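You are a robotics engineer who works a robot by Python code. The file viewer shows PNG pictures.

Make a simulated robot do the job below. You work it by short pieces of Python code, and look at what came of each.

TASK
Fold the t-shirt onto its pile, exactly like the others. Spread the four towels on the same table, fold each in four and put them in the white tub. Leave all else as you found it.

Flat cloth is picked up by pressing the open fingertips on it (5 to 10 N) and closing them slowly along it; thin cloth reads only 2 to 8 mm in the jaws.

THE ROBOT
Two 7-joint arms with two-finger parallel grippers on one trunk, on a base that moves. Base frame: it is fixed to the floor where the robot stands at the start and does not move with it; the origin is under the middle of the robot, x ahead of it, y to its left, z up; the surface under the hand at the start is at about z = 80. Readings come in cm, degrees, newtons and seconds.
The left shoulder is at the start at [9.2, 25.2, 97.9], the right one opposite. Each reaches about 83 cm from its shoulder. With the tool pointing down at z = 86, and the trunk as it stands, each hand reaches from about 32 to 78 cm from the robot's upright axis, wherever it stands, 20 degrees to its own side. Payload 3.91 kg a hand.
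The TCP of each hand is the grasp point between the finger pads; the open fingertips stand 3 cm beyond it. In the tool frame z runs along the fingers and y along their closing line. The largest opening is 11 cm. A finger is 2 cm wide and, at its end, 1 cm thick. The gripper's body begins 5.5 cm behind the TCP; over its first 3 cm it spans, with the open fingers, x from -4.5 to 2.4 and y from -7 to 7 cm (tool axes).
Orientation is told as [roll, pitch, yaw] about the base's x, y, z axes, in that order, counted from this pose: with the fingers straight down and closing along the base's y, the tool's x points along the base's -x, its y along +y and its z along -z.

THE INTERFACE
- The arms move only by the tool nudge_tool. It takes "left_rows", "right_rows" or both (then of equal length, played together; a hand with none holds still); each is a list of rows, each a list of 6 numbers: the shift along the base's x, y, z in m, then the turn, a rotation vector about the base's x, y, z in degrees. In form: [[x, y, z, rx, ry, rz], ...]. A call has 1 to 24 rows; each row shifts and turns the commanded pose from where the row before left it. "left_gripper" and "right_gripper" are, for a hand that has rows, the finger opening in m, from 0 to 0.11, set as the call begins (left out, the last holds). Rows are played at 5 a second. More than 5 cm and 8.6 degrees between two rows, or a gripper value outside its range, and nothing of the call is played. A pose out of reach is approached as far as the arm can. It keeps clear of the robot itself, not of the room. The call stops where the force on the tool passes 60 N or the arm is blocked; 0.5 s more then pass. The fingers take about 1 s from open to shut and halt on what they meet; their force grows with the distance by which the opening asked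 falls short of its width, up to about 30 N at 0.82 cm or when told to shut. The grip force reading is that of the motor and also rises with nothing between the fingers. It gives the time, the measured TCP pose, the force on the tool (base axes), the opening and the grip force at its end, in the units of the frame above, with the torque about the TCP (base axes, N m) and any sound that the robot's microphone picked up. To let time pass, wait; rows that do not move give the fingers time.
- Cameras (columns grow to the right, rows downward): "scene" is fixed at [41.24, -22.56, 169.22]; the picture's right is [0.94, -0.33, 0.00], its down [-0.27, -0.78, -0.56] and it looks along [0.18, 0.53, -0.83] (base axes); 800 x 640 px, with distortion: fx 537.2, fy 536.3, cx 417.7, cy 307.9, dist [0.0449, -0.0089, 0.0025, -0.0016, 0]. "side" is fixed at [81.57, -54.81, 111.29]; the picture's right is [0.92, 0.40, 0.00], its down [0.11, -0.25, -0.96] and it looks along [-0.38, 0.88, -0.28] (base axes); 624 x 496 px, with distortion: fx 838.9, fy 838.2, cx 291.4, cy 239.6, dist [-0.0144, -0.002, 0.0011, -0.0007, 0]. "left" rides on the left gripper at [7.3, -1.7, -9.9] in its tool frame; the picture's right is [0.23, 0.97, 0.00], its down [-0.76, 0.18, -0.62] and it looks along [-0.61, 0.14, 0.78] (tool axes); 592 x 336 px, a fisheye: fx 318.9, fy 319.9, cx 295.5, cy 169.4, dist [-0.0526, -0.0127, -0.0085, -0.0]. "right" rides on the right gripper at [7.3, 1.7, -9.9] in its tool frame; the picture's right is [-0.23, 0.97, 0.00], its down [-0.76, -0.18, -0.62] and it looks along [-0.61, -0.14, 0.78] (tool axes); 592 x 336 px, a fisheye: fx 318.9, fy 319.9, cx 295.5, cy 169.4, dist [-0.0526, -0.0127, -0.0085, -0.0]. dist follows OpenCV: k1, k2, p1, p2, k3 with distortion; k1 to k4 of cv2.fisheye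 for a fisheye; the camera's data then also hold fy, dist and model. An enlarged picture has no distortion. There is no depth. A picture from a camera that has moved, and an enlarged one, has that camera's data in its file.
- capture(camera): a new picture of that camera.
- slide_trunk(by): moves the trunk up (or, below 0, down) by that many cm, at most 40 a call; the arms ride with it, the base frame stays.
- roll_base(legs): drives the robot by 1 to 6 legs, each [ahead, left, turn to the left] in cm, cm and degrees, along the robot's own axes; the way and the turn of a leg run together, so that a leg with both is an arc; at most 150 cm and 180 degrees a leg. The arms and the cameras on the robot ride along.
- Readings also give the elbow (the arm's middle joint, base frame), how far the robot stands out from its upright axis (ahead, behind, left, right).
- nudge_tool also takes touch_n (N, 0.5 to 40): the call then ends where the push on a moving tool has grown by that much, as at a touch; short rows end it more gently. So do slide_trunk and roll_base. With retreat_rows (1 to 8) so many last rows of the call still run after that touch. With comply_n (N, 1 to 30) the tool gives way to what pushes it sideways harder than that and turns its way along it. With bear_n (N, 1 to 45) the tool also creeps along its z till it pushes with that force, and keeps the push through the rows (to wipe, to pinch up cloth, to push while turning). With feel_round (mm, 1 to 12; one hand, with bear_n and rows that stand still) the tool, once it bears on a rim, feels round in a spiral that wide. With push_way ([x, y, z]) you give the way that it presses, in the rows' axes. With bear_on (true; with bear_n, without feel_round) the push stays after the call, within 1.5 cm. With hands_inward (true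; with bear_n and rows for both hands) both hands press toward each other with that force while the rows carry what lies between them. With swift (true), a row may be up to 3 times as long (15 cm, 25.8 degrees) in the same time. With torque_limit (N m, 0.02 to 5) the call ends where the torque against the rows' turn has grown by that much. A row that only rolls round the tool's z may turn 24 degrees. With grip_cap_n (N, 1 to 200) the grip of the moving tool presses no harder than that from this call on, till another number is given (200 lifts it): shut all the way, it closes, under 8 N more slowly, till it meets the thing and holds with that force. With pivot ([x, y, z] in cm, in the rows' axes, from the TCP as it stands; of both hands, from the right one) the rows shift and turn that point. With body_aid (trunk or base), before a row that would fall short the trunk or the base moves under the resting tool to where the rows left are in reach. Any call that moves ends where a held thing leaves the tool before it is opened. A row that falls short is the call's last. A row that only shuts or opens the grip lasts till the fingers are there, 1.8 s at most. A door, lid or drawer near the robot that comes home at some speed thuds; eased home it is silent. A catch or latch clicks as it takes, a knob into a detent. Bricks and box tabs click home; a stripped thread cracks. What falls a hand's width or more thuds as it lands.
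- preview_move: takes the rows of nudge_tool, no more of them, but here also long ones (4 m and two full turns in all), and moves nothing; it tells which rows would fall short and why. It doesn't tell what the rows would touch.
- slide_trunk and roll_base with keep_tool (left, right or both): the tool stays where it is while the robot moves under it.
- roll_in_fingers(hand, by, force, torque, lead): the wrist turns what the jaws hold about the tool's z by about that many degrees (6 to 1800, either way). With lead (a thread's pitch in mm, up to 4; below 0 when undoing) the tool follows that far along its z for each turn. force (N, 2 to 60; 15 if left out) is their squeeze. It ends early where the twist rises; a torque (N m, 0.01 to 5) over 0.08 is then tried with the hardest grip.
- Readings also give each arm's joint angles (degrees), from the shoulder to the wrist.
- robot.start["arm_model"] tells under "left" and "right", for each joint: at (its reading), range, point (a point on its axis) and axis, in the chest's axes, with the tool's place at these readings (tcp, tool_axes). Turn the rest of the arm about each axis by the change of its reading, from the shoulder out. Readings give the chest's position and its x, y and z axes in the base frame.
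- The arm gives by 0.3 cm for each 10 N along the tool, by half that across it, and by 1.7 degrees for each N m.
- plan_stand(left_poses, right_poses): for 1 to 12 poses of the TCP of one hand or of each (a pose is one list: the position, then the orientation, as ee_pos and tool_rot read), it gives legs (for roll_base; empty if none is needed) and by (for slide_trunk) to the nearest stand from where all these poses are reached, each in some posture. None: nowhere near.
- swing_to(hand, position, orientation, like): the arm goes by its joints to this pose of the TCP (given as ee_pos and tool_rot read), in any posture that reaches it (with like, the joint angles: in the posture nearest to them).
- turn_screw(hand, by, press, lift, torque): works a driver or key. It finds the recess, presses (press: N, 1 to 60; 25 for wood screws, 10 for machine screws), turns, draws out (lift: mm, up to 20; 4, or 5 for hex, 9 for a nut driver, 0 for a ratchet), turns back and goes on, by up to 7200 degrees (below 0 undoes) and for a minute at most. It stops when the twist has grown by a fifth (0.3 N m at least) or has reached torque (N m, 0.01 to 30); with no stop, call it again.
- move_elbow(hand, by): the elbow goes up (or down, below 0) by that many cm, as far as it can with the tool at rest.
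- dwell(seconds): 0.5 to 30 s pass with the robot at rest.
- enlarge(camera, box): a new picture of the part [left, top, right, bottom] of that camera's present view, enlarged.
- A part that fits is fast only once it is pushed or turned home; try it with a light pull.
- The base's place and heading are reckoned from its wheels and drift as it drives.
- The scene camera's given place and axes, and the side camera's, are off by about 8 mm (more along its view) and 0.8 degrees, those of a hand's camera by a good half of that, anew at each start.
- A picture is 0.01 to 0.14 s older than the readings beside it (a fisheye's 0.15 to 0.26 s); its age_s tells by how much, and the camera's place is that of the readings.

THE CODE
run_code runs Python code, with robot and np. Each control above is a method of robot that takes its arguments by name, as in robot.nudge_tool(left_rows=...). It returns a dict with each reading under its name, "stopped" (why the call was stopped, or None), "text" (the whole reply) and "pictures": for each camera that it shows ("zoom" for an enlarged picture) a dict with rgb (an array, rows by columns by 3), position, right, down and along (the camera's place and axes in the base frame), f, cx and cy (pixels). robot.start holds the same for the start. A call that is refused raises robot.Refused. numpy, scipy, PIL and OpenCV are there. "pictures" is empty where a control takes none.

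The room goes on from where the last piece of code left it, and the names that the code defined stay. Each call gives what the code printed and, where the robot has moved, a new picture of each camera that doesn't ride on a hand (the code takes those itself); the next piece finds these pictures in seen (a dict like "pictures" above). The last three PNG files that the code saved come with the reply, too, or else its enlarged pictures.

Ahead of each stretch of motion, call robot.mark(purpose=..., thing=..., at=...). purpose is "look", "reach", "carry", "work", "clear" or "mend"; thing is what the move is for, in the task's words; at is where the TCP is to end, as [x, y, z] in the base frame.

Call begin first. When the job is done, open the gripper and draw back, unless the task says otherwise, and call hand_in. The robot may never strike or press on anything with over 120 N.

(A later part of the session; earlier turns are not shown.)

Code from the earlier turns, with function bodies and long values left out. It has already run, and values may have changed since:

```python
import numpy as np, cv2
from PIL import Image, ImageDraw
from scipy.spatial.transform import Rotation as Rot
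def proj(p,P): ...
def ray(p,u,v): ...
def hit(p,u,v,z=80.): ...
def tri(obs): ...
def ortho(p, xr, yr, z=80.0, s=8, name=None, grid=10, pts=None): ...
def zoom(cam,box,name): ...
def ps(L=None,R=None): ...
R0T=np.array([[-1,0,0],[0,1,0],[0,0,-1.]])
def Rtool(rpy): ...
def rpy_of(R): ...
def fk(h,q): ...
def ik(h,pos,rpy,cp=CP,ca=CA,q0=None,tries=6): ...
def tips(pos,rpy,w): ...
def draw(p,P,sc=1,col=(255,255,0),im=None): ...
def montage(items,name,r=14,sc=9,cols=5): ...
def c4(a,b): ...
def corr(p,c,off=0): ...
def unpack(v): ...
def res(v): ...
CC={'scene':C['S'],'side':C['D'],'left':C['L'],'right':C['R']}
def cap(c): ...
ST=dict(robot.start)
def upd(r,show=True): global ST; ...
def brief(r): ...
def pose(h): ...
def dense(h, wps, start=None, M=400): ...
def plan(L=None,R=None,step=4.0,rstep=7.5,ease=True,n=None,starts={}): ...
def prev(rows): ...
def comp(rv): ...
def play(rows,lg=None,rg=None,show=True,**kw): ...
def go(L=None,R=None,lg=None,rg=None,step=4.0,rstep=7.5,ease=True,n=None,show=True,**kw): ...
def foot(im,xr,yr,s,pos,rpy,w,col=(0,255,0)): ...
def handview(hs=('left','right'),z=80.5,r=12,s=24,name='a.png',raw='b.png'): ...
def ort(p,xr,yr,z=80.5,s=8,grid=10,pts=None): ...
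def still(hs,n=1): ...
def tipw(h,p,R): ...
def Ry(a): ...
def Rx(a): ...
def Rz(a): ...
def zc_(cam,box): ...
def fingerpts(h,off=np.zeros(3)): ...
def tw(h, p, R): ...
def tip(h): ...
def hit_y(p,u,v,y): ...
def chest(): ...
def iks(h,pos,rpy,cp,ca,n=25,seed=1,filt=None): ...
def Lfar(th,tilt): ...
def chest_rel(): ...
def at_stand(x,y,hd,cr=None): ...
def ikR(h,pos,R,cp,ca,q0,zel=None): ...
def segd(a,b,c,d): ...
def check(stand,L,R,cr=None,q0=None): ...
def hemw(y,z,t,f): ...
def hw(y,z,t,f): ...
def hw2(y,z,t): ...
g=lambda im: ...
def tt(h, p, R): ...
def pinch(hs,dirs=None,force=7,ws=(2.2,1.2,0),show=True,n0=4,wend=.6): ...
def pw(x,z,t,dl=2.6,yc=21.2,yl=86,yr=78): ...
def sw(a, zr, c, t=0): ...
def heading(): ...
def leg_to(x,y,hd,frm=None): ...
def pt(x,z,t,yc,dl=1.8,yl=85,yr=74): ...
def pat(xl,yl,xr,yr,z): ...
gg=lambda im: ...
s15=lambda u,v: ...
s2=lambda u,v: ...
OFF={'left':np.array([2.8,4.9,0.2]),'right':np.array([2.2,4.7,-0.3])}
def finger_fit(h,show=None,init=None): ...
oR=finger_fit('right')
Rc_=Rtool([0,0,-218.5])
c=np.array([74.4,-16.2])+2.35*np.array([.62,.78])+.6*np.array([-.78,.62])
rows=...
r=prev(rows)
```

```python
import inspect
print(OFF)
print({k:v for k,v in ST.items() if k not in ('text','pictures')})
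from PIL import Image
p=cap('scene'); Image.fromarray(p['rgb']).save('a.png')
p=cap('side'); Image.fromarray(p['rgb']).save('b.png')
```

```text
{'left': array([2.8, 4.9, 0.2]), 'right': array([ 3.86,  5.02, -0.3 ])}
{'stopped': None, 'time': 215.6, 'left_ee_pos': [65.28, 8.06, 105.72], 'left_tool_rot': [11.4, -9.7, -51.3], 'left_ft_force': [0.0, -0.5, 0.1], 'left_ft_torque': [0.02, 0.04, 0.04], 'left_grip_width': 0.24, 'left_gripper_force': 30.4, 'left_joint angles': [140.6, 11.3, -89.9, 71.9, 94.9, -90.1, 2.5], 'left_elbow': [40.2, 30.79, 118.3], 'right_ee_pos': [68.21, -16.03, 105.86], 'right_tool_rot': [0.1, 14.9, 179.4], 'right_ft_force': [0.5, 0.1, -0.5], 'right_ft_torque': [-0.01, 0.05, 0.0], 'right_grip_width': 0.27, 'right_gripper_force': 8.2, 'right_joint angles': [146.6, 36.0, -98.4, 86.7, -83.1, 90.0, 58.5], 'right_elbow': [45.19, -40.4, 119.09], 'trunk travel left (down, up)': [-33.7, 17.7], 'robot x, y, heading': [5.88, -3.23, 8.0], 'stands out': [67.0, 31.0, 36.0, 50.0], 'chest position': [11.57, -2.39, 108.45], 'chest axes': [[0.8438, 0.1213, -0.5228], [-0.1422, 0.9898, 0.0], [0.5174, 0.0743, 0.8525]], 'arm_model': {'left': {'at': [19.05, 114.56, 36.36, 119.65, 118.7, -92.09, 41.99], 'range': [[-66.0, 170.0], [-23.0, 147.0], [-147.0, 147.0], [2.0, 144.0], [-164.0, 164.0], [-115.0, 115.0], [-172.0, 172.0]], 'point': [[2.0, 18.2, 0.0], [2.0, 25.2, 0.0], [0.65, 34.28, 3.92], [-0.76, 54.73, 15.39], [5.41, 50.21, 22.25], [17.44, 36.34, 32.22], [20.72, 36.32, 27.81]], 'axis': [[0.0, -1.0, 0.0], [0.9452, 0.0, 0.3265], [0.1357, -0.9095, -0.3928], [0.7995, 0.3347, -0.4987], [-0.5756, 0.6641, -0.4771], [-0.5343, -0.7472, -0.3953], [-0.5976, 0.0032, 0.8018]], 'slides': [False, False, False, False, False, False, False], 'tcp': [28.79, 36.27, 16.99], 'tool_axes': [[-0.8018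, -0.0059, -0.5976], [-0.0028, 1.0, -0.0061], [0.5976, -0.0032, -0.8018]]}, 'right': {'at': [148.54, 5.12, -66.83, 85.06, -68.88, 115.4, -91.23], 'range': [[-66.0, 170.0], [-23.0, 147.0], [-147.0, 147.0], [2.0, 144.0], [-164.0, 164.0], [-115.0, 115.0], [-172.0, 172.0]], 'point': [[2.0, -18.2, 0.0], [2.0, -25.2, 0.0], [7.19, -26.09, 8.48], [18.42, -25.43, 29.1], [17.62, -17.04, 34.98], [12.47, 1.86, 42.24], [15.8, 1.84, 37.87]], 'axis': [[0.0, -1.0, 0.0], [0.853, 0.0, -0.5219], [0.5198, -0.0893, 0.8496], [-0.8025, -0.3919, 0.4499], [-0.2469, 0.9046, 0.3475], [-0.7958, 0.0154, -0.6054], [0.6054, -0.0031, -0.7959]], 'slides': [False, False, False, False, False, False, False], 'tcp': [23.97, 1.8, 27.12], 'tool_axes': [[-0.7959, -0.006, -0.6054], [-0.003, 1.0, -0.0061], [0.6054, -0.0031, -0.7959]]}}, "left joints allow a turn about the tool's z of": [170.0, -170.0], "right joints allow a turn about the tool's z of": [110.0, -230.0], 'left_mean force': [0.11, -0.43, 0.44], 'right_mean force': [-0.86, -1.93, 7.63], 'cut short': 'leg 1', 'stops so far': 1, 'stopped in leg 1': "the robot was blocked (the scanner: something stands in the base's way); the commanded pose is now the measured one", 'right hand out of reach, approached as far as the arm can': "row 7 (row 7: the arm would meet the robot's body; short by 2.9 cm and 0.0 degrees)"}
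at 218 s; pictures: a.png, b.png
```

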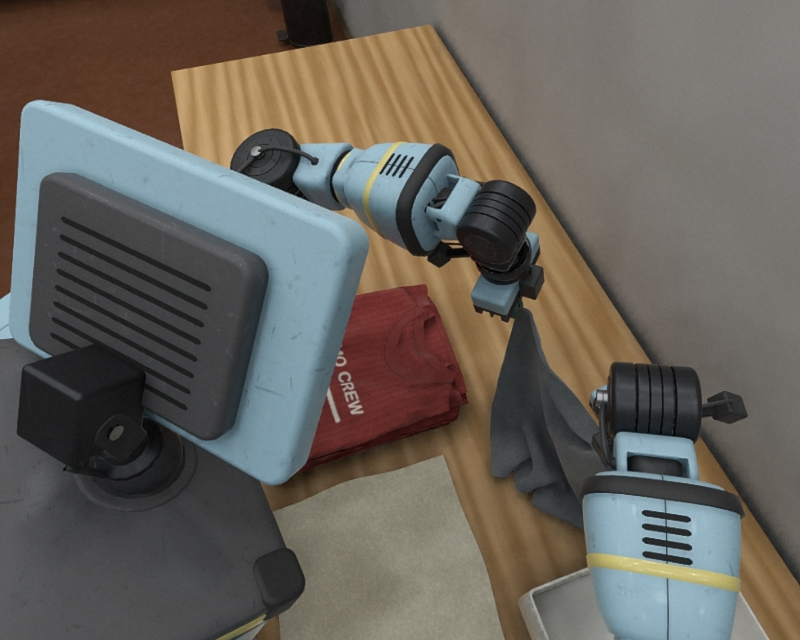

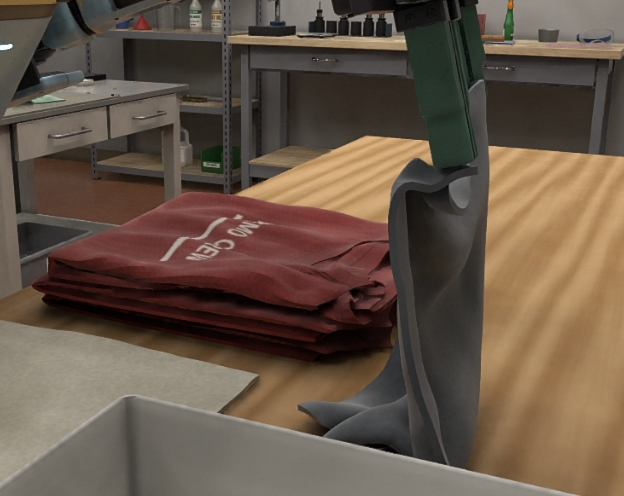

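```python
robot.mark(purpose='carry',thing='grey towel',at=[65.3,8.1,121.7])
r=upd(robot.slide_trunk(by=16))
print(ST['chest position'],ST['chest axes'],ST['left_joint angles'],ST['right_joint angles'],ST['trunk travel left (down, up)'])
P=handview(z=100,r=16,s=16)
```

```text
t 220.1 stopped: None
  left [65.45, 7.99, 121.47] [11.4, -9.8, -51.2] F [0.9, -0.8, 0.5] w 0.24 g 29.9 el [37.09, 24.41, 127.79]
  right [68.49, -15.97, 121.64] [0.0, 14.7, 179.8] F [-0.2, -0.6, -0.7] w 0.27 g 8.0 el [42.5, -37.01, 131.69]
   stops so far: 1
[5.75, -3.23, 124.91] [[0.9707, 0.1395, -0.1954], [-0.1422, 0.9898, 0.0001], [0.1934, 0.0277, 0.9807]] [104.3, 0.5, -60.8, 52.3, 63.9, -102.9, -12.6] [114.3, 28.8, -84.3, 69.9, -94.6, 95.6, 48.9] [-49.7, 1.7]
at 221 s; pictures: scene, side, a.png, b.png
```

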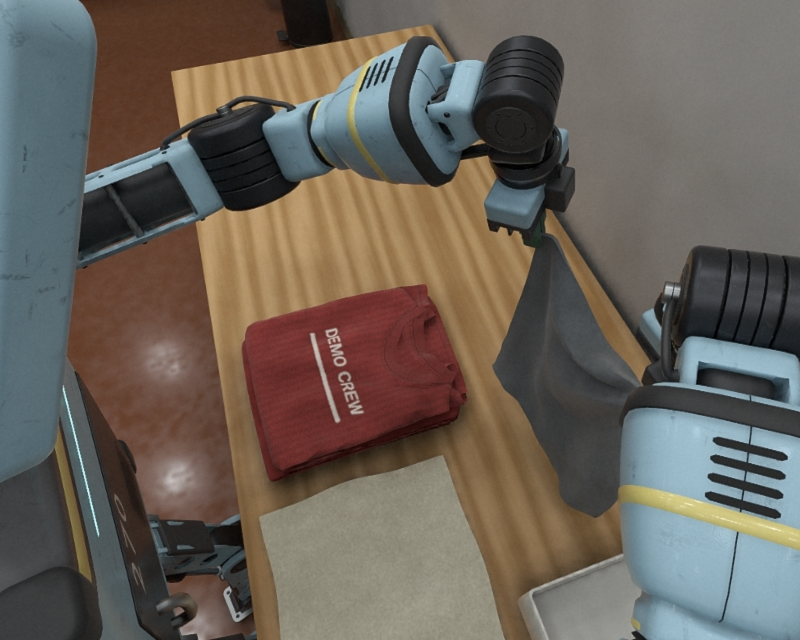

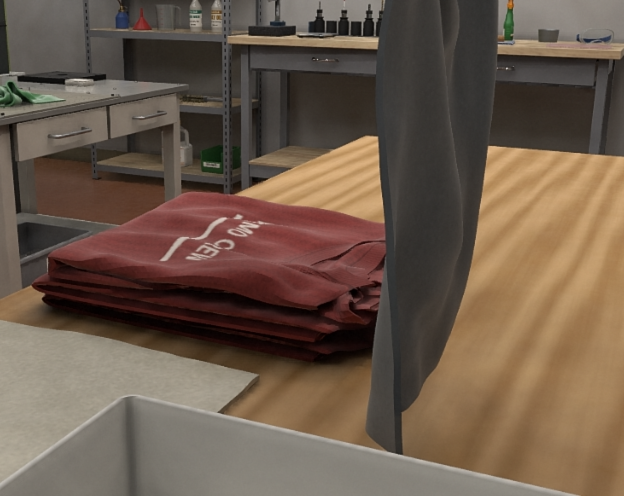

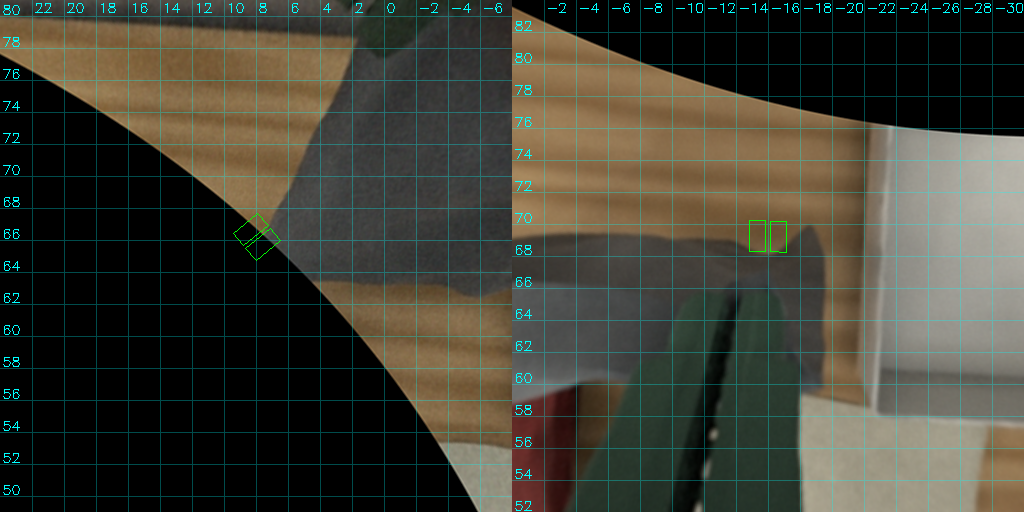

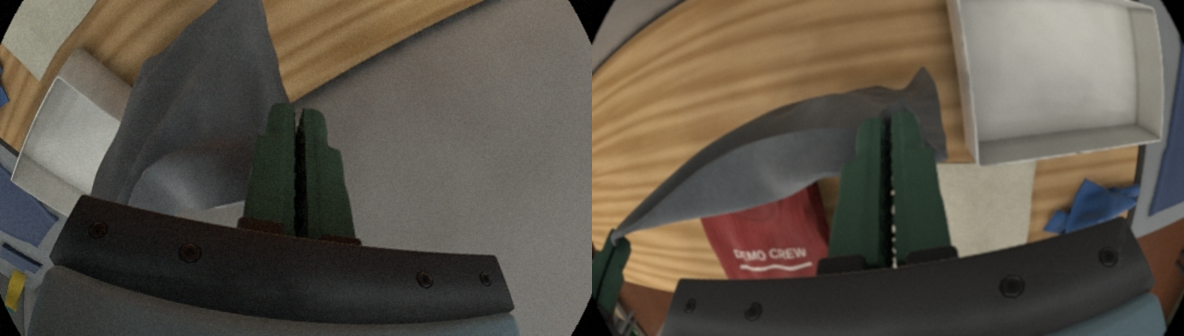

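```python
z1=zoom('right',[420,130,592,290],'a.png')
z2=zoom('left',[0,40,130,336],'b.png')
z3=zoom('side',[0,50,130,135],'c.png')
ps=cap('scene'); pd=cap('side')
print(tri([(ps,597,516),(pd,400,452)]))
print(tri([(ps,494,367),(pd,403,410)]))
```

```text
(array([ 71.24, -14.38,  87.  ]), [0.044281545671343965, 0.04446753822638145])
(array([66.64, 14.7 , 76.27]), [3.6192538021527905, 3.619271038865363])
at 222 s; pictures: a.png, b.png, c.png
```

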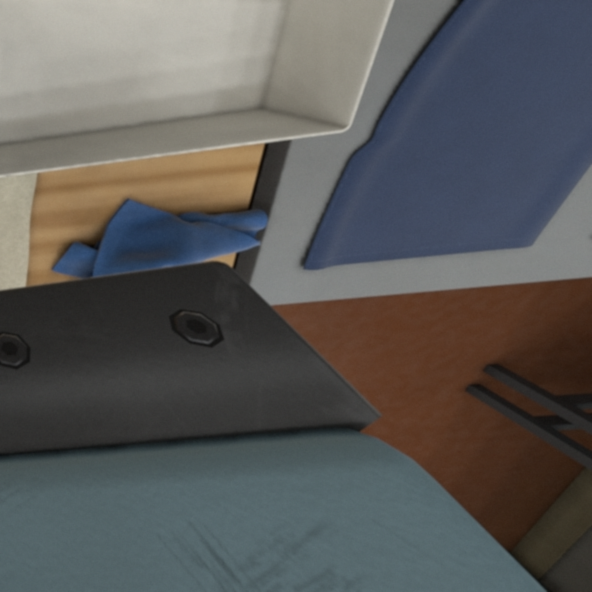

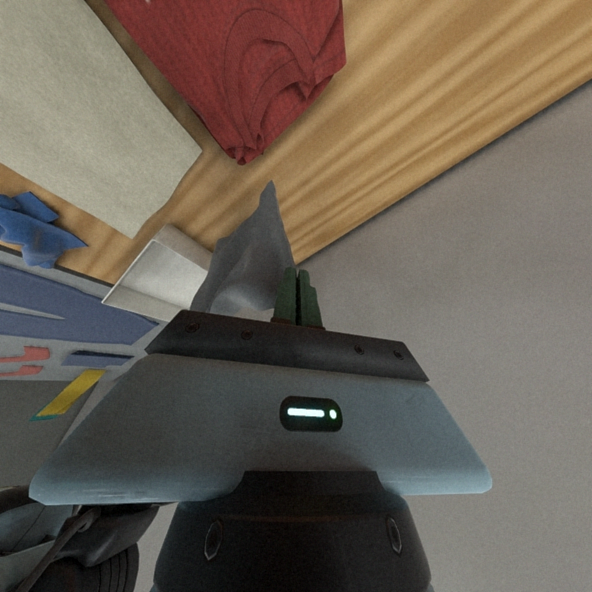

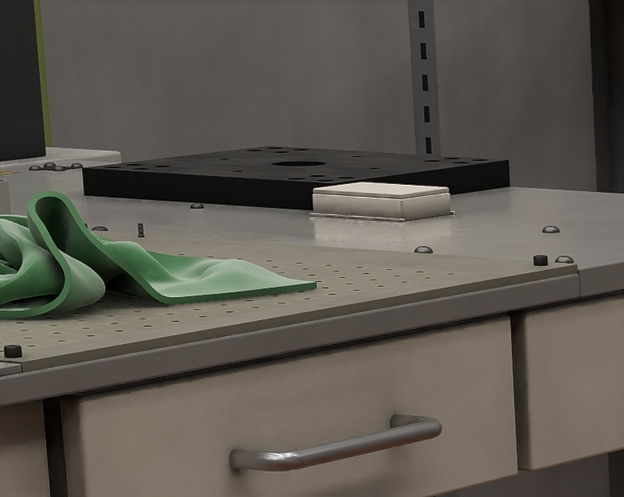

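```python
ims=[]
for cam,box in [('left',[0,180,70,250]),('left',[0,230,80,310]),('right',[530,0,592,70]),('right',[530,60,592,130]),('right',[532,130,592,200]),('right',[520,260,592,336])]:
    q=robot.enlarge(camera=cam,box=box)['pictures']['zoom']; ims.append(cv2.resize(g(q['rgb']),(520,520)))
Image.fromarray(np.vstack([np.hstack(ims[:3]),np.hstack(ims[3:])])).save('a.png')
ims=[]
for cam,box in [('right',[0,0,592,336]),('right',[472,0,592,336])]:
    q=robot.enlarge(camera=cam,box=box)['pictures']['zoom']; ims.append(cv2.resize(g(q['rgb']),(760,int(760*q['rgb'].shape[0]/q['rgb'].shape[1])))); print(q['rgb'].shape,q['f'])
H=max(i.shape[0] for i in ims)
Image.fromarray(np.hstack([np.pad(i,((0,H-i.shape[0]),(0,0),(0,0))) for i in ims])).save('b.png')
```

```text
(592, 592, 3) 138.0
(592, 592, 3) 138.0
at 222 s; pictures: a.png, b.png
```

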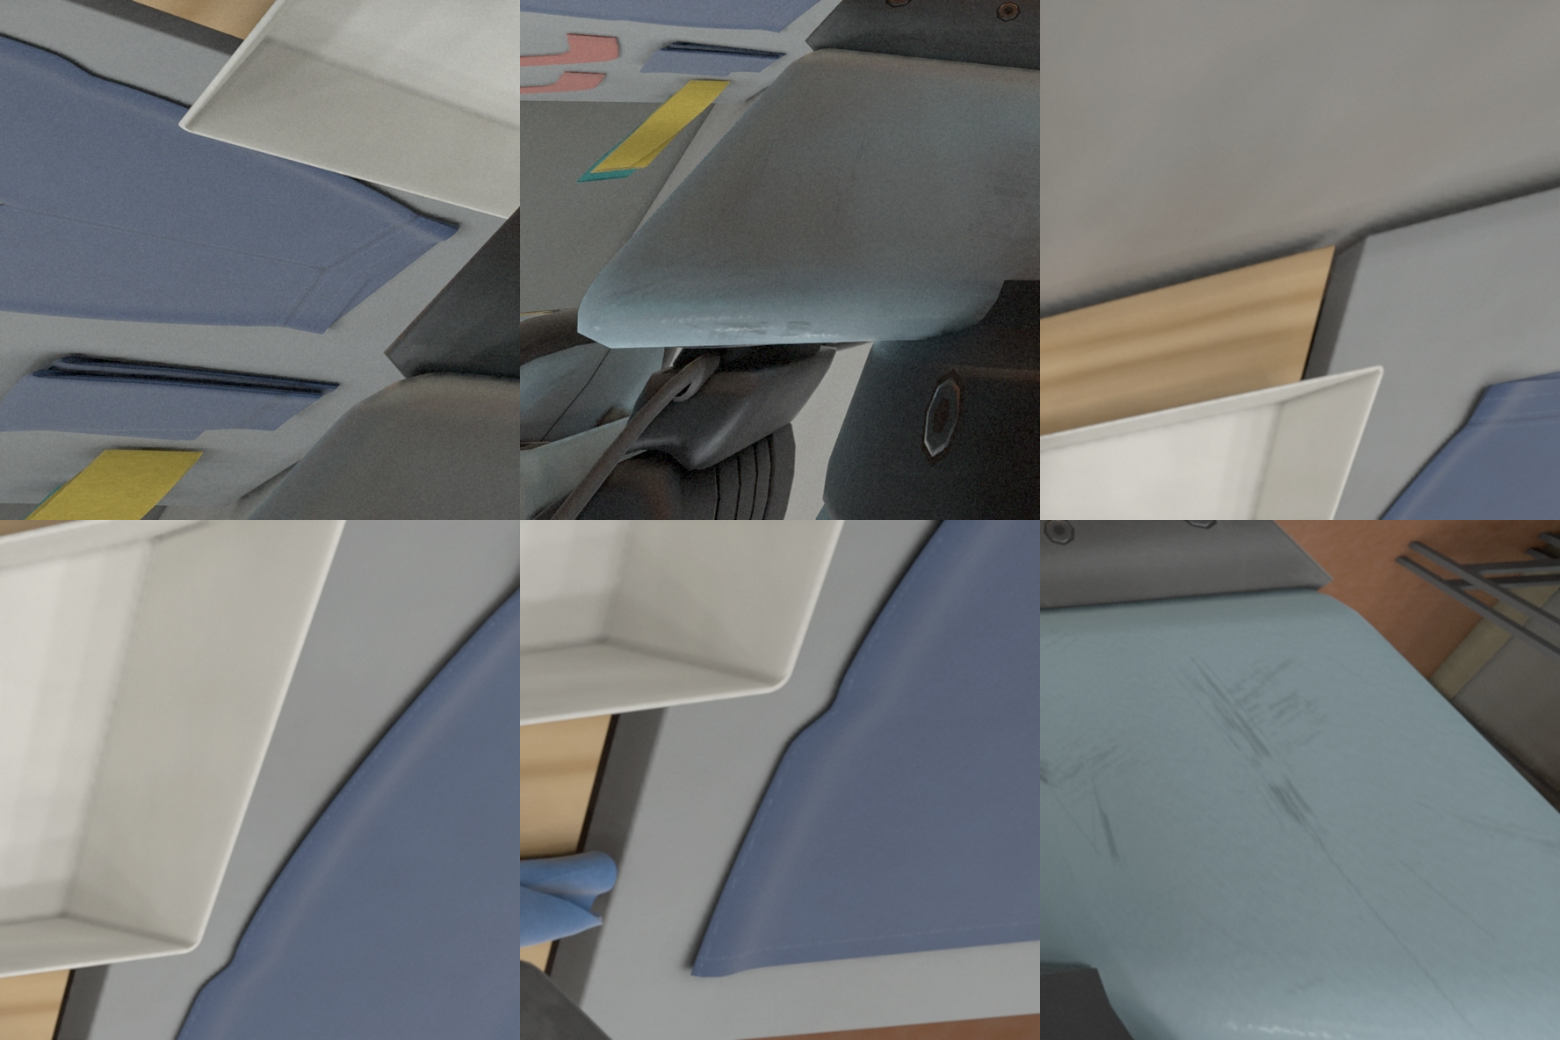

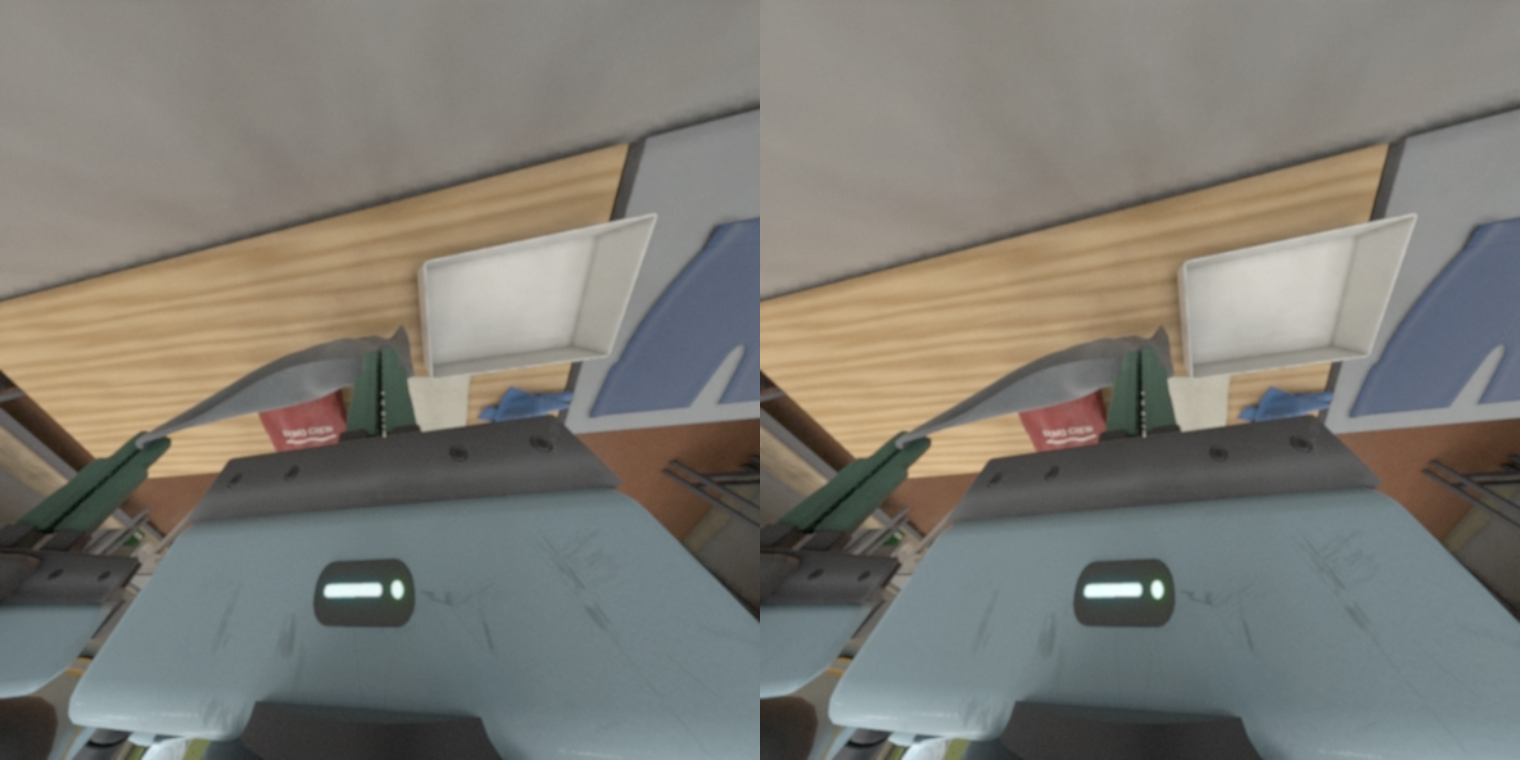

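```python
def rel(h,ptip,R,base=None):
    # robot-relative fingertip place (true z) and robot-relative rotation -> told waypoint
    bx,by,bh=base or ST['robot x, y, heading']; M=Rz(bh)
    R=np.array(R) if np.ndim(R)==2 else Rtool(R)
    p=M@np.array(ptip,float)+[bx,by,0]
    return tt(h,p,M@R)
def relnow(h):
    bx,by,bh=ST['robot x, y, heading']; M=Rz(-bh); p,R=pose(h)
    return M@(p+3*R[:,2]-[bx,by,0]), M@R
def rpy(R): return np.round(Rot.from_matrix(R@R0T.T).as_euler('xyz',degrees=True),1)
def tilted(yaw,fx=0,fy=0):
    # fingers lean toward +x by fx, toward +y by fy degrees
    a=np.array([fy,-fx,0.]); return Rot.from_rotvec(np.radians(a)).as_matrix()@Rtool([0,0,yaw])
for h in('left','right'):
    p,R=relnow(h); print(h,p,rpy(R),R[:,2])
print(tilted(-55,15)[:,2], tilted(0,0,15)[:,2])
print(hit(ps,494,367,86))
for x0,x1,t1 in((32,67,20),(30,65,18)):
    L=[rel('left',[55,5,122.5],tilted(-57,12)),rel('left',[x0,12.2,122.5],tilted(-55,0)),rel('left',[x0+4,12.2,111],tilted(-55,3)),rel('left',[x0+18,12.2,97],tilted(-55,10)),rel('left',[x1,12.2,81],tilted(-55,t1))]
    R=[rel('right',[55,-19.4,122.5],tilted(173,12)),rel('right',[x0,-12.2,122.5],tilted(175,0)),rel('right',[x0+4,-12.2,111],tilted(175,3)),rel('right',[x0+18,-12.2,97],tilted(175,10)),rel('right',[x1,-12.2,81],tilted(175,t1))]
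    rows=plan(L,R); print(len(rows['left'])); prev(rows)
```

```text
left [ 61.3    2.7  118.57] [ 11.4  -9.8 -59.2] [ 0.26 -0.04 -0.97]
right [ 60.96 -21.44 118.74] [  0.   14.7 171.8] [ 0.25 -0.04 -0.97]
[ 0.26  0.   -0.97] [ 0.    0.26 -0.97]
[66.92 12.83 86.  ]
25
preview: every row is in reach
25
preview: every row is in reach
at 222 s; pictures: scene, side
```

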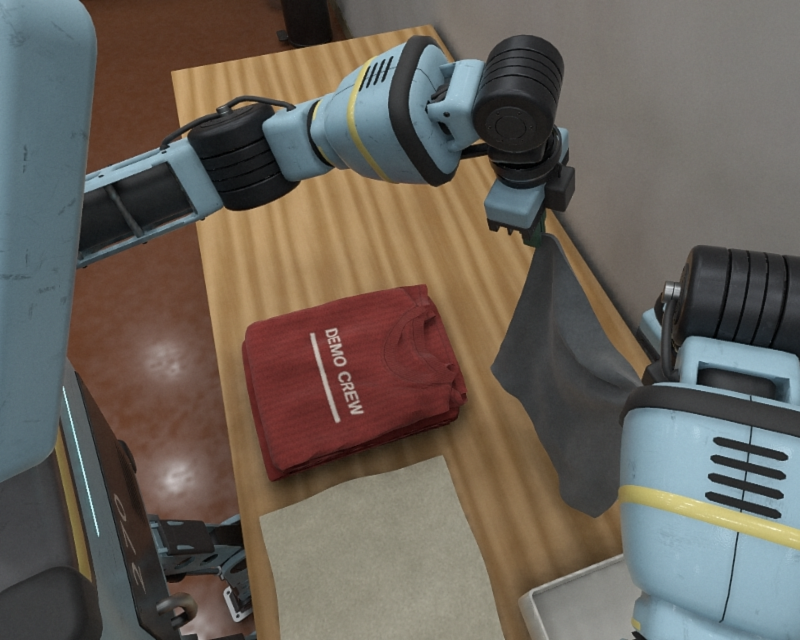

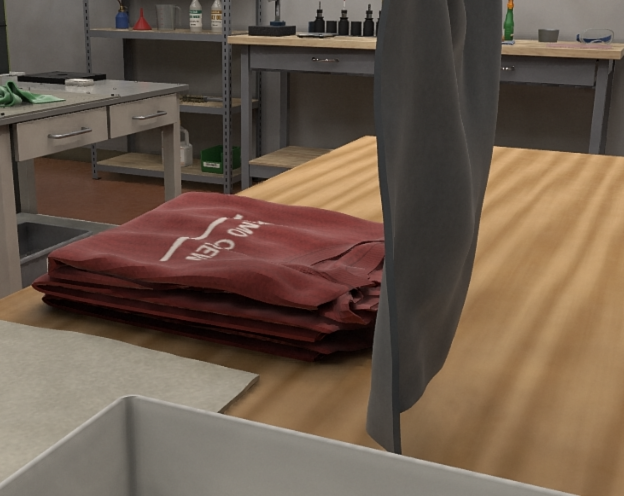

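```python
robot.mark(purpose='carry',thing='grey towel',at=[26,97,126])
L=[rel('left',[57,4,123],tilted(-58,13)),rel('left',[32,12.2,123],tilted(-55,0))]
R=[rel('right',[56.8,-20.3,123],tilted(172,13)),rel('right',[32,-12.2,123],tilted(175,0))]
rows=plan(L,R,step=3.0); r=prev(rows)
if 'every row' in r['text']:
    r=play(rows)
    if not r['stopped']:
        r=upd(robot.roll_base(legs=[leg_to(-5.8,96.6,-2)]))
print(ST['robot x, y, heading'])
```

```text
preview: every row is in reach
t 224.9 stopped: None
  left [35.73, 13.34, 125.95] [0.3, 0.0, -46.9] F [0.0, -0.3, 0.3] w 0.24 g 29.5 el [27.28, 42.13, 137.59]
  right [38.98, -10.84, 126.52] [0.4, 0.2, -177.3] F [0.3, 0.5, 0.0] w 0.27 g 8.4 el [38.79, -40.71, 138.29]
   left joints allow a turn about the tool's z of: [210.0, -160.0] | right joints allow a turn about the tool's z of: [100.0, -270.0] | stops so far: 1
t 233.8 stopped: None
  left [26.64, 104.74, 125.98] [0.2, 0.0, -58.5] F [-0.1, -0.2, -0.2] w 0.24 g 29.5 el [24.11, 134.5, 137.59]
  right [24.96, 80.4, 126.49] [0.4, 0.1, 171.1] F [0.7, 0.6, -0.1] w 0.27 g 8.7 el [18.7, 51.09, 138.21]
   stops so far: 1
[-6.15, 94.83, -3.5]
at 234 s; pictures: scene, side
```

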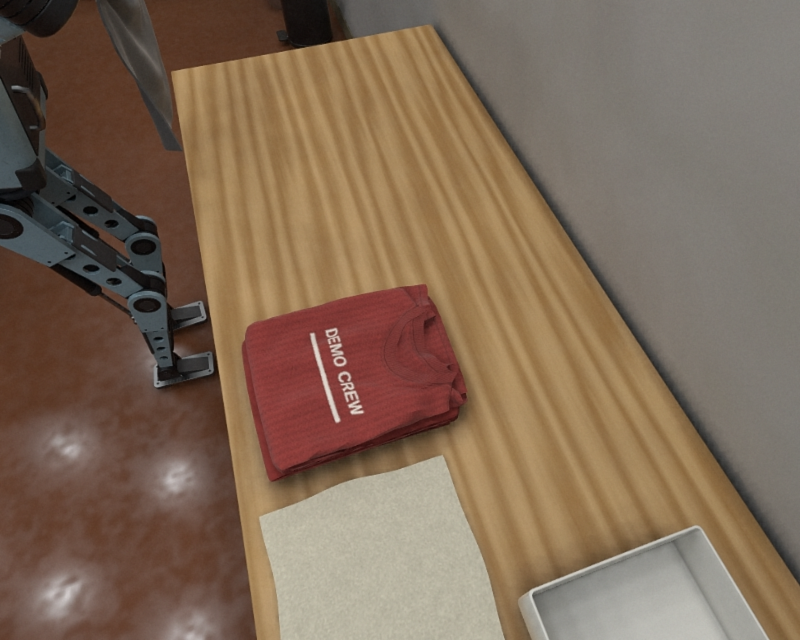

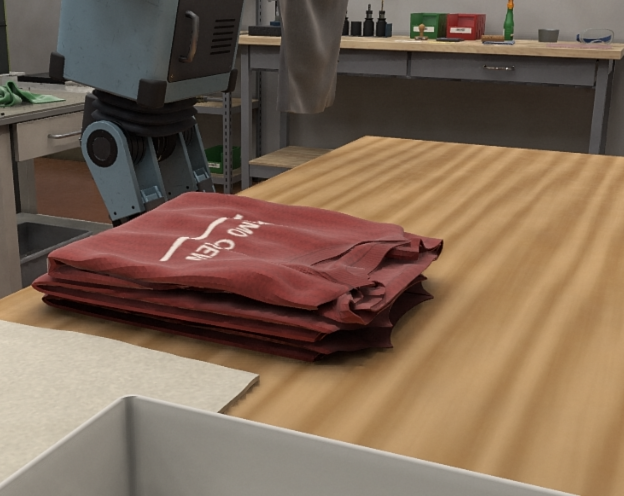

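```python
def wide(h):
    return corr(robot.enlarge(camera=h,box=[0,0,592,336])['pictures']['zoom'],CC[h])
ims=[]
for h in('left','right'):
    p=wide(h); ims.append(ort(p,(0,100),(30,140),80,6,grid=10))
Image.fromarray(np.hstack(ims)).save('a.png')
pl=cap('left'); pr=cap('right'); Image.fromarray(np.hstack([pl['rgb'],pr['rgb']])).save('b.png')
ps=cap('scene'); pd=cap('side')
print(tri([(ps,167,150),(pd,279,111)]), tri([(ps,180,150),(pd,320,112)]))
Image.fromarray(ort(ps,(15,100),(-30,130),80,7,grid=10)).save('c.png')
```

```text
(array([19.92, 80.41, 91.02]), [0.1401209661903104, 0.1398197711007359]) (array([24.25, 82.71, 90.14]), [2.6292146515519774, 2.629116232345706])
at 236 s; pictures: a.png, b.png, c.png
```

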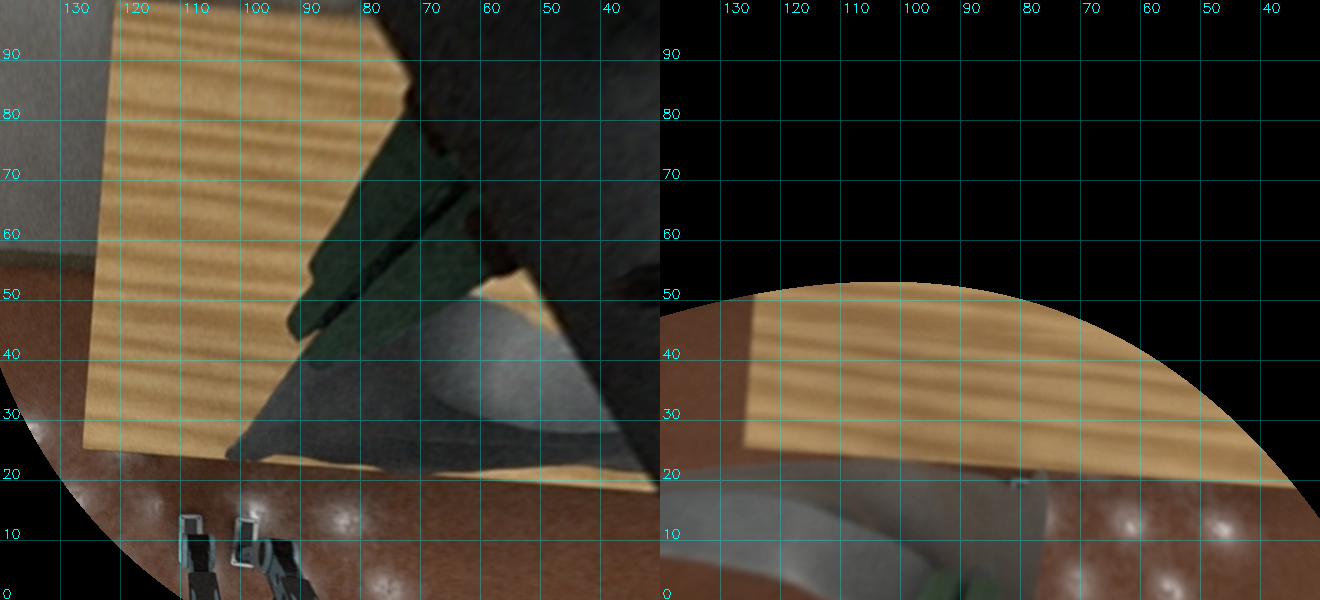

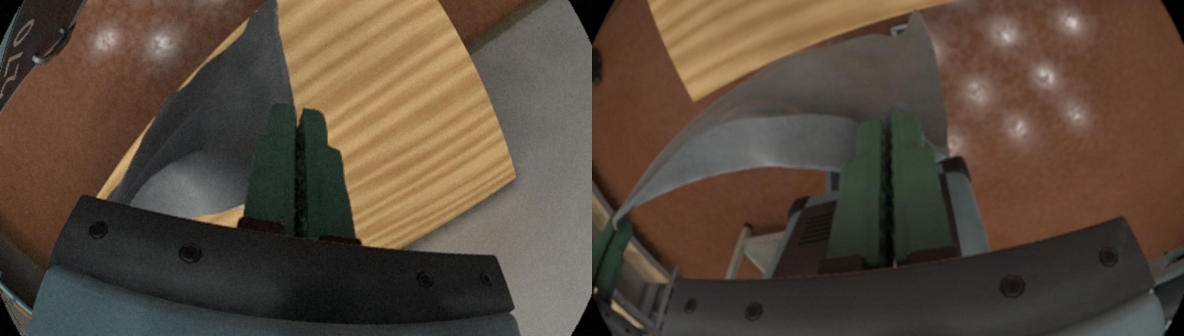

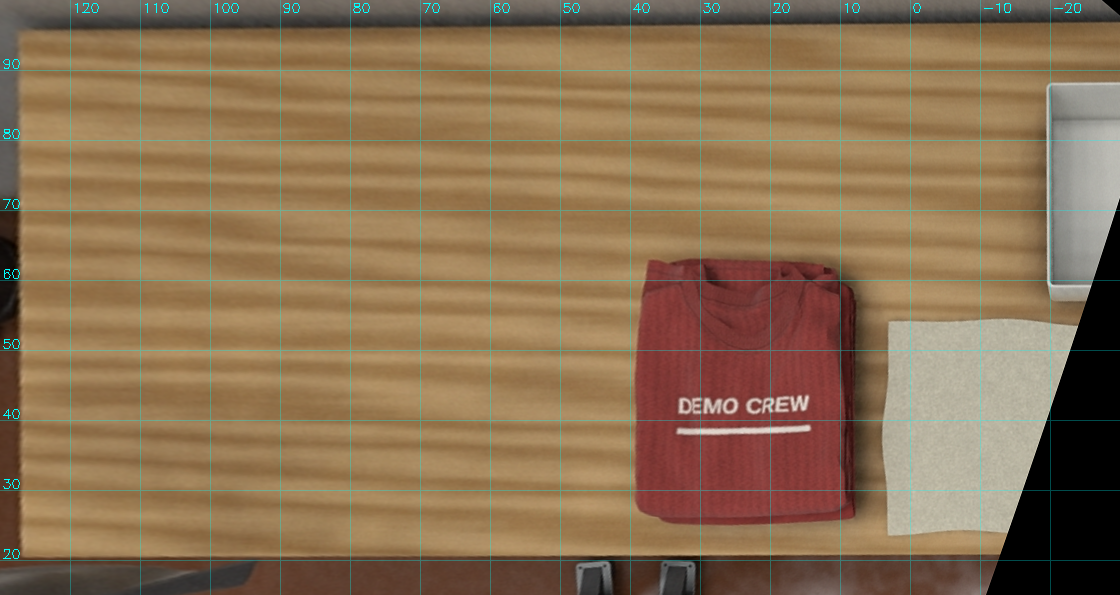

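```python
TF={'th':4.27,'told':np.array([25.3,126.2]),'world':np.array([20.4,127.])}
def T2W(p):
    p=np.array(p,float); q=p.copy(); q[:2]=Rz(TF['th'])[:2,:2]@(p[:2]-TF['told'])+TF['world']; return q
def W2T(p):
    p=np.array(p,float); q=p.copy(); q[:2]=Rz(-TF['th'])[:2,:2]@(p[:2]-TF['world'])+TF['told']; return q
def wp(h,p,R):
    # world fingertip place and world rotation -> told waypoint
    R=np.array(R) if np.ndim(R)==2 else Rtool(R)
    return tt(h,W2T(p),Rz(-TF['th'])@R)
def wtip(h):
    p,R=pose(h); return T2W(p+3*R[:,2])+[0,0,OFF[h][2]]
def wbase():
    b=ST['robot x, y, heading']; return np.r_[T2W(b[:2]),b[2]+TF['th']]
def wleg(x,y,hd,frm=None):
    return leg_to(x,y,hd,frm=list(frm if frm is not None else wbase()))
def wcam(p):
    q=dict(p); M=Rz(TF['th']); q['position']=T2W(p['position'])
    for k in('right','down','along'): q[k]=M@np.asarray(p[k])
    return q
print(wbase(),wtip('left'),wtip('right'))
yc=100.5
path=[(24,yc-2,116,0),(27.5,yc,111.5,2),(35,yc,104.5,6),(45,yc,94.5,12),(54,yc,86,18),(60,yc,81.5,21)]
L=[wp('left',[x,y+12.25,z],tilted(-54,t)) for x,y,z,t in path]
R=[wp('right',[x,y-12.25,z],tilted(176,t)) for x,y,z,t in path]
rows=plan(L,R,step=3.0); print(len(rows['left'])); r=prev(rows)
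if 'every row' in r['text']:
    robot.mark(purpose='work',thing='grey towel',at=list(L[-1][0]))
    play(rows)
    print(wtip('left'),wtip('right'))
    ps=cap('scene'); Image.fromarray(g(ort(ps,(15,75),(70,130),80.5,14,grid=10))).save('a.png')
    Image.fromarray(np.hstack([cap('left')['rgb'],cap('right')['rgb']])).save('b.png')
```

```text
[-8.63 93.38  0.77] [ 23.34 105.71 123.18] [ 23.47  81.28 123.19]
21
preview: right hand would fall short: row 20, 21 (row 20: the arm is stretched; short by 0.5 cm and 0.0 degrees; the last pose is in reach with the trunk moved by -10.0 cm; with body_aid the robot looks for a place from which the rows are in reach)
at 236 s; pictures: scene, side
```

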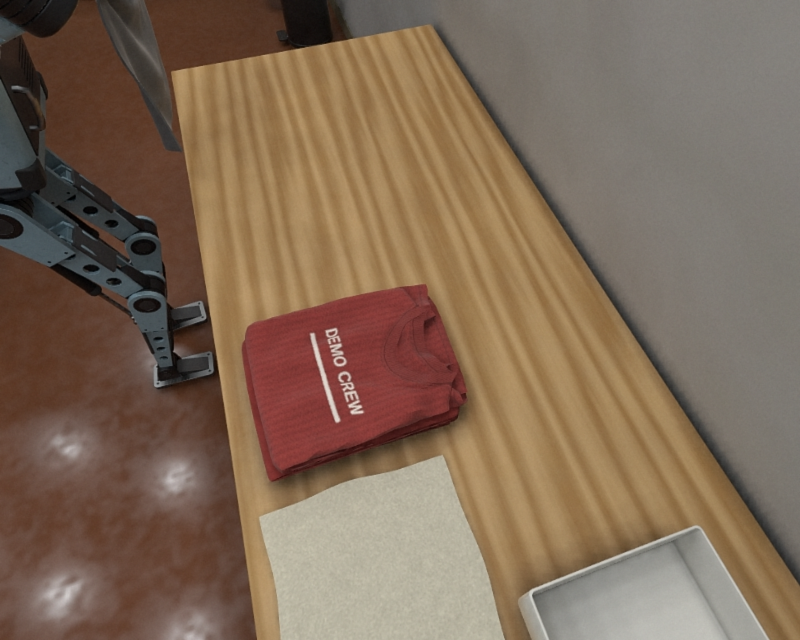

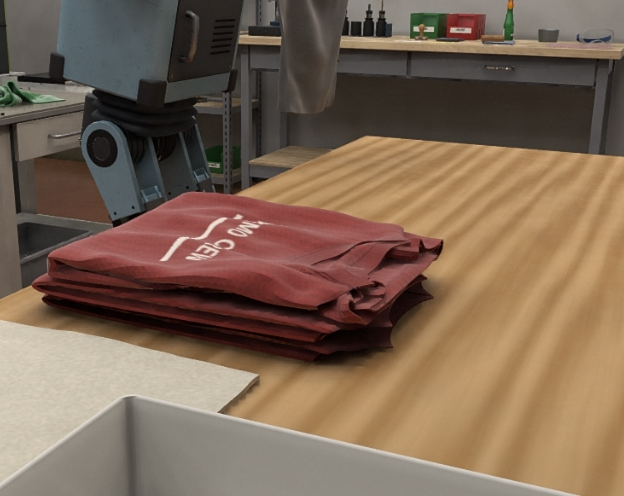

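```python
robot.mark(purpose='work',thing='grey towel',at=list(L[-1][0]))
r=upd(robot.slide_trunk(by=-6))
path=[(26.5,yc-1.5,112.5,2),(35,yc,104.5,6),(45,yc,94.5,12),(54,yc,86,18),(60,yc,81.5,21)]
L=[wp('left',[x,y+12.25,z],tilted(-54,t)) for x,y,z,t in path]
R=[wp('right',[x,y-12.25,z],tilted(176,t)) for x,y,z,t in path]
rows=plan(L,R,step=3.0); print(len(rows['left'])); r2=prev(rows)
if 'every row' in r2['text'] and not r['stopped']:
    play(rows)
    print(wtip('left'),wtip('right'))
    ps=cap('scene'); Image.fromarray(g(ort(ps,(15,75),(70,130),80.5,14,grid=10))).save('a.png')
    Image.fromarray(np.hstack([cap('left')['rgb'],cap('right')['rgb']])).save('b.png')
```

```text
t 236.8 stopped: None
  left [26.49, 104.69, 120.08] [0.3, 0.0, -58.5] F [-0.5, -0.1, -0.2] w 0.24 g 29.5 el [30.8, 131.8, 125.11]
  right [24.8, 80.42, 120.65] [0.4, 0.3, 171.1] F [0.0, 0.3, 0.3] w 0.27 g 8.4 el [24.79, 52.21, 127.39]
   stops so far: 1
19
preview: every row is in reach
t 241.5 stopped: None
  left [62.76, 109.06, 84.05] [16.9, -12.2, -60.1] F [-0.4, -0.4, 0.6] w 0.24 g 29.9 el [31.8, 127.39, 108.6]
  right [60.93, 84.63, 84.48] [-1.8, 20.7, 171.7] F [-0.1, -0.1, -0.1] w 0.27 g 8.5 el [30.21, 67.41, 110.28]
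   left joints allow a turn about the tool's z of: [160.0, -230.0] | right joints allow a turn about the tool's z of: [120.0, -230.0] | stops so far: 1
[ 60.09 112.68  81.44] [60.09 88.22 81.38]
at 242 s; pictures: scene, side, a.png, b.png
```

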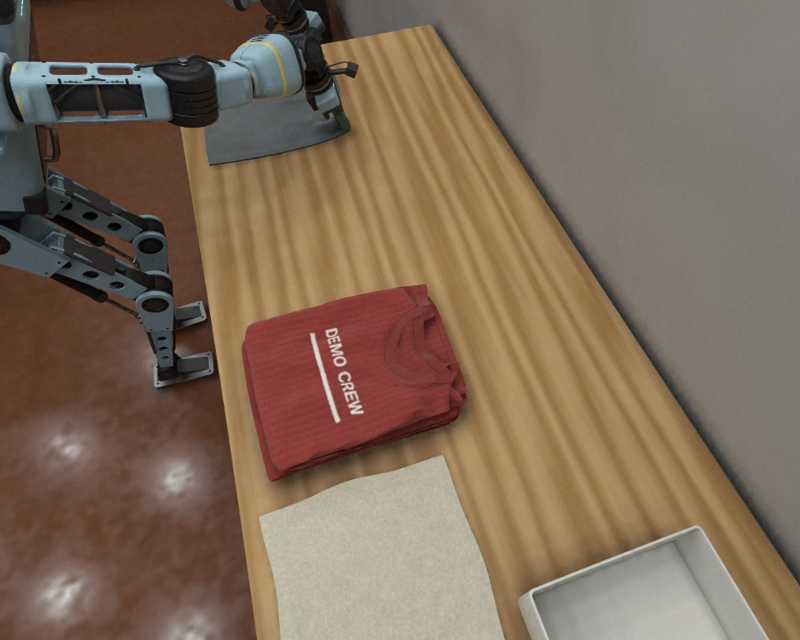

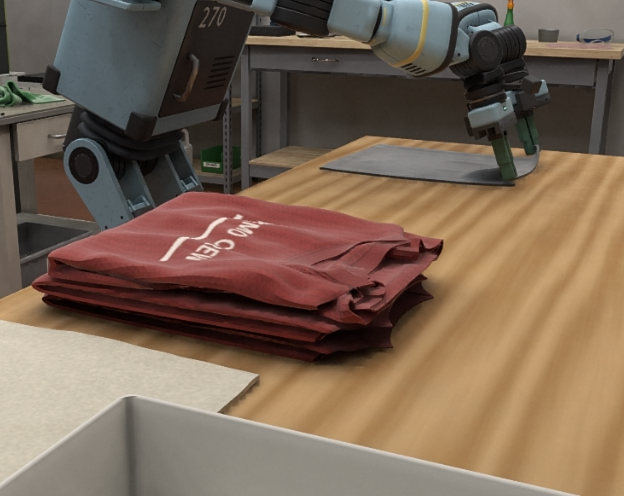

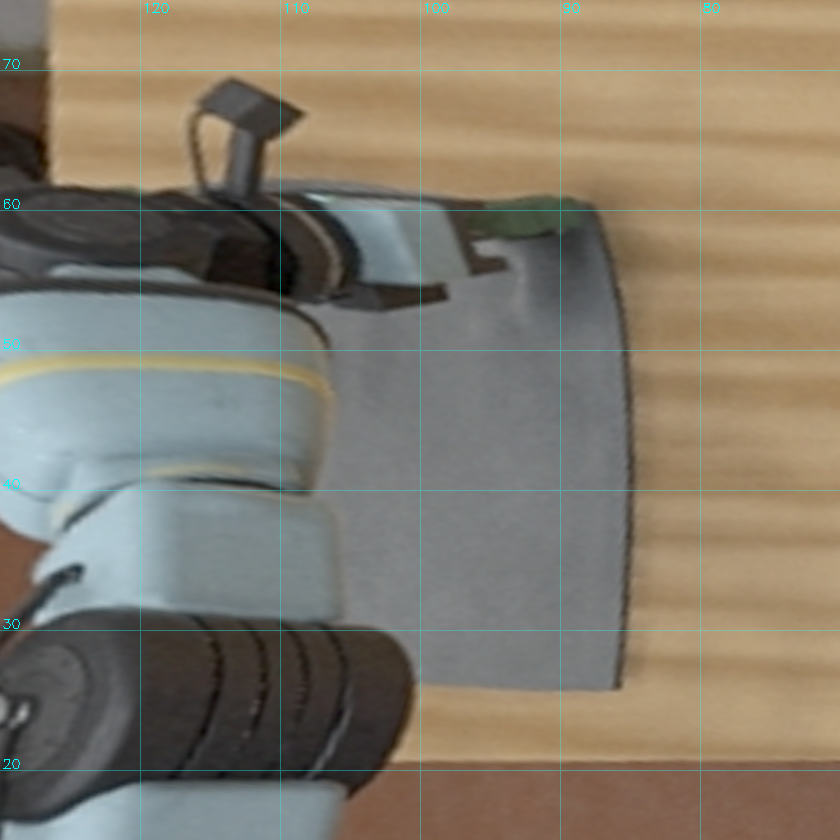

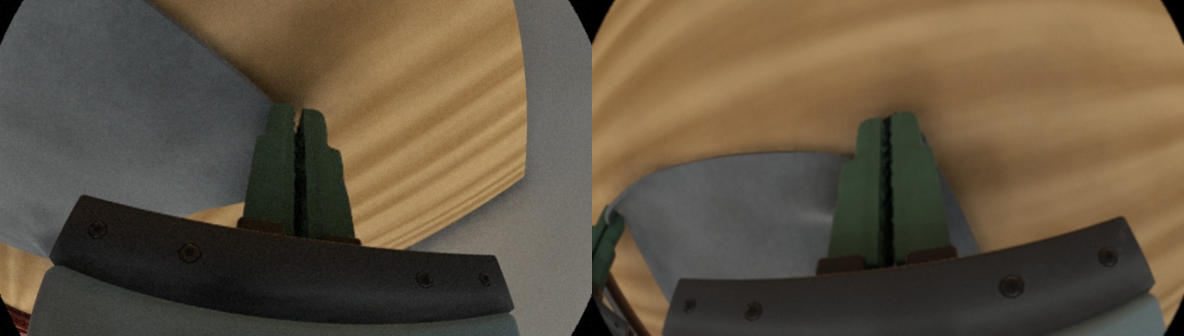

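```python
L=[wp('left',[60.2,113.2,81.8],tilted(-54,21)),wp('left',[60,113.6,85],tilted(-54,19)),wp('left',[54,114,96],tilted(-40,10))]
R=[wp('right',[60.2,87.7,81.8],tilted(176,21)),wp('right',[60,87.3,85],tilted(176,19)),wp('right',[54,84,96],tilted(196,10))]
robot.mark(purpose='clear',thing='grey towel',at=list(L[-1][0]))
rows=plan(L,R,step=3.0)
rows={h:np.vstack([np.zeros((2,6)),v]) for h,v in rows.items()}
r=prev(rows)
if 'every row' in r['text']:
    play(rows,lg=3.5,rg=3.5)
ps=cap('scene'); pd=cap('side')
ims=[g(ort(ps,(15,75),(70,130),80.5,9,grid=10))]
for h in('left','right'): ims.append(g(ort(wcam(wide(h)),(15,75),(70,130),80.5,9,grid=10)))
Image.fromarray(np.hstack(ims)).save('a.png')
q=zc_('side',[290,120,560,200]); Image.fromarray(g(q['rgb'])).save('b.png')
for z in(75,80,85,90): print(z,hit(pd,10,100,z),hit(pd,65,99,z),hit(pd,187,86,z),hit(pd,0,117,z))
```

```text
preview: every row is in reach
t 244.3 stopped: None
  left [57.24, 110.82, 98.77] [6.7, -7.8, -44.6] F [0.2, -0.5, 0.0] w 3.54 g 0.0 el [31.51, 132.2, 115.9]
  right [55.04, 80.78, 99.32] [3.1, 9.9, -168.5] F [0.2, 0.4, -0.2] w 3.49 g 0.1 el [29.6, 59.5, 118.72]
   left joints allow a turn about the tool's z of: [170.0, -170.0] | right joints allow a turn about the tool's z of: [130.0, -210.0] | stops so far: 1
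75 [-119.84  167.22   75.  ] [-105.76  178.44   75.  ] [-91.19 235.18  75.  ] [-95.05 135.31  75.  ]
80 [-92.03 136.68  80.  ] [-79.89 146.35  80.  ] [-67.33 195.28  80.  ] [-70.66 109.16  80.  ]
85 [-64.22 106.13  85.  ] [-54.02 114.26  85.  ] [-43.46 155.38  85.  ] [-46.26  83.01  85.  ]
90 [-36.41  75.59  90.  ] [-28.15  82.17  90.  ] [-19.6  115.47  90.  ] [-21.87  56.86  90.  ]
at 244 s; pictures: scene, side, a.png, b.png
```

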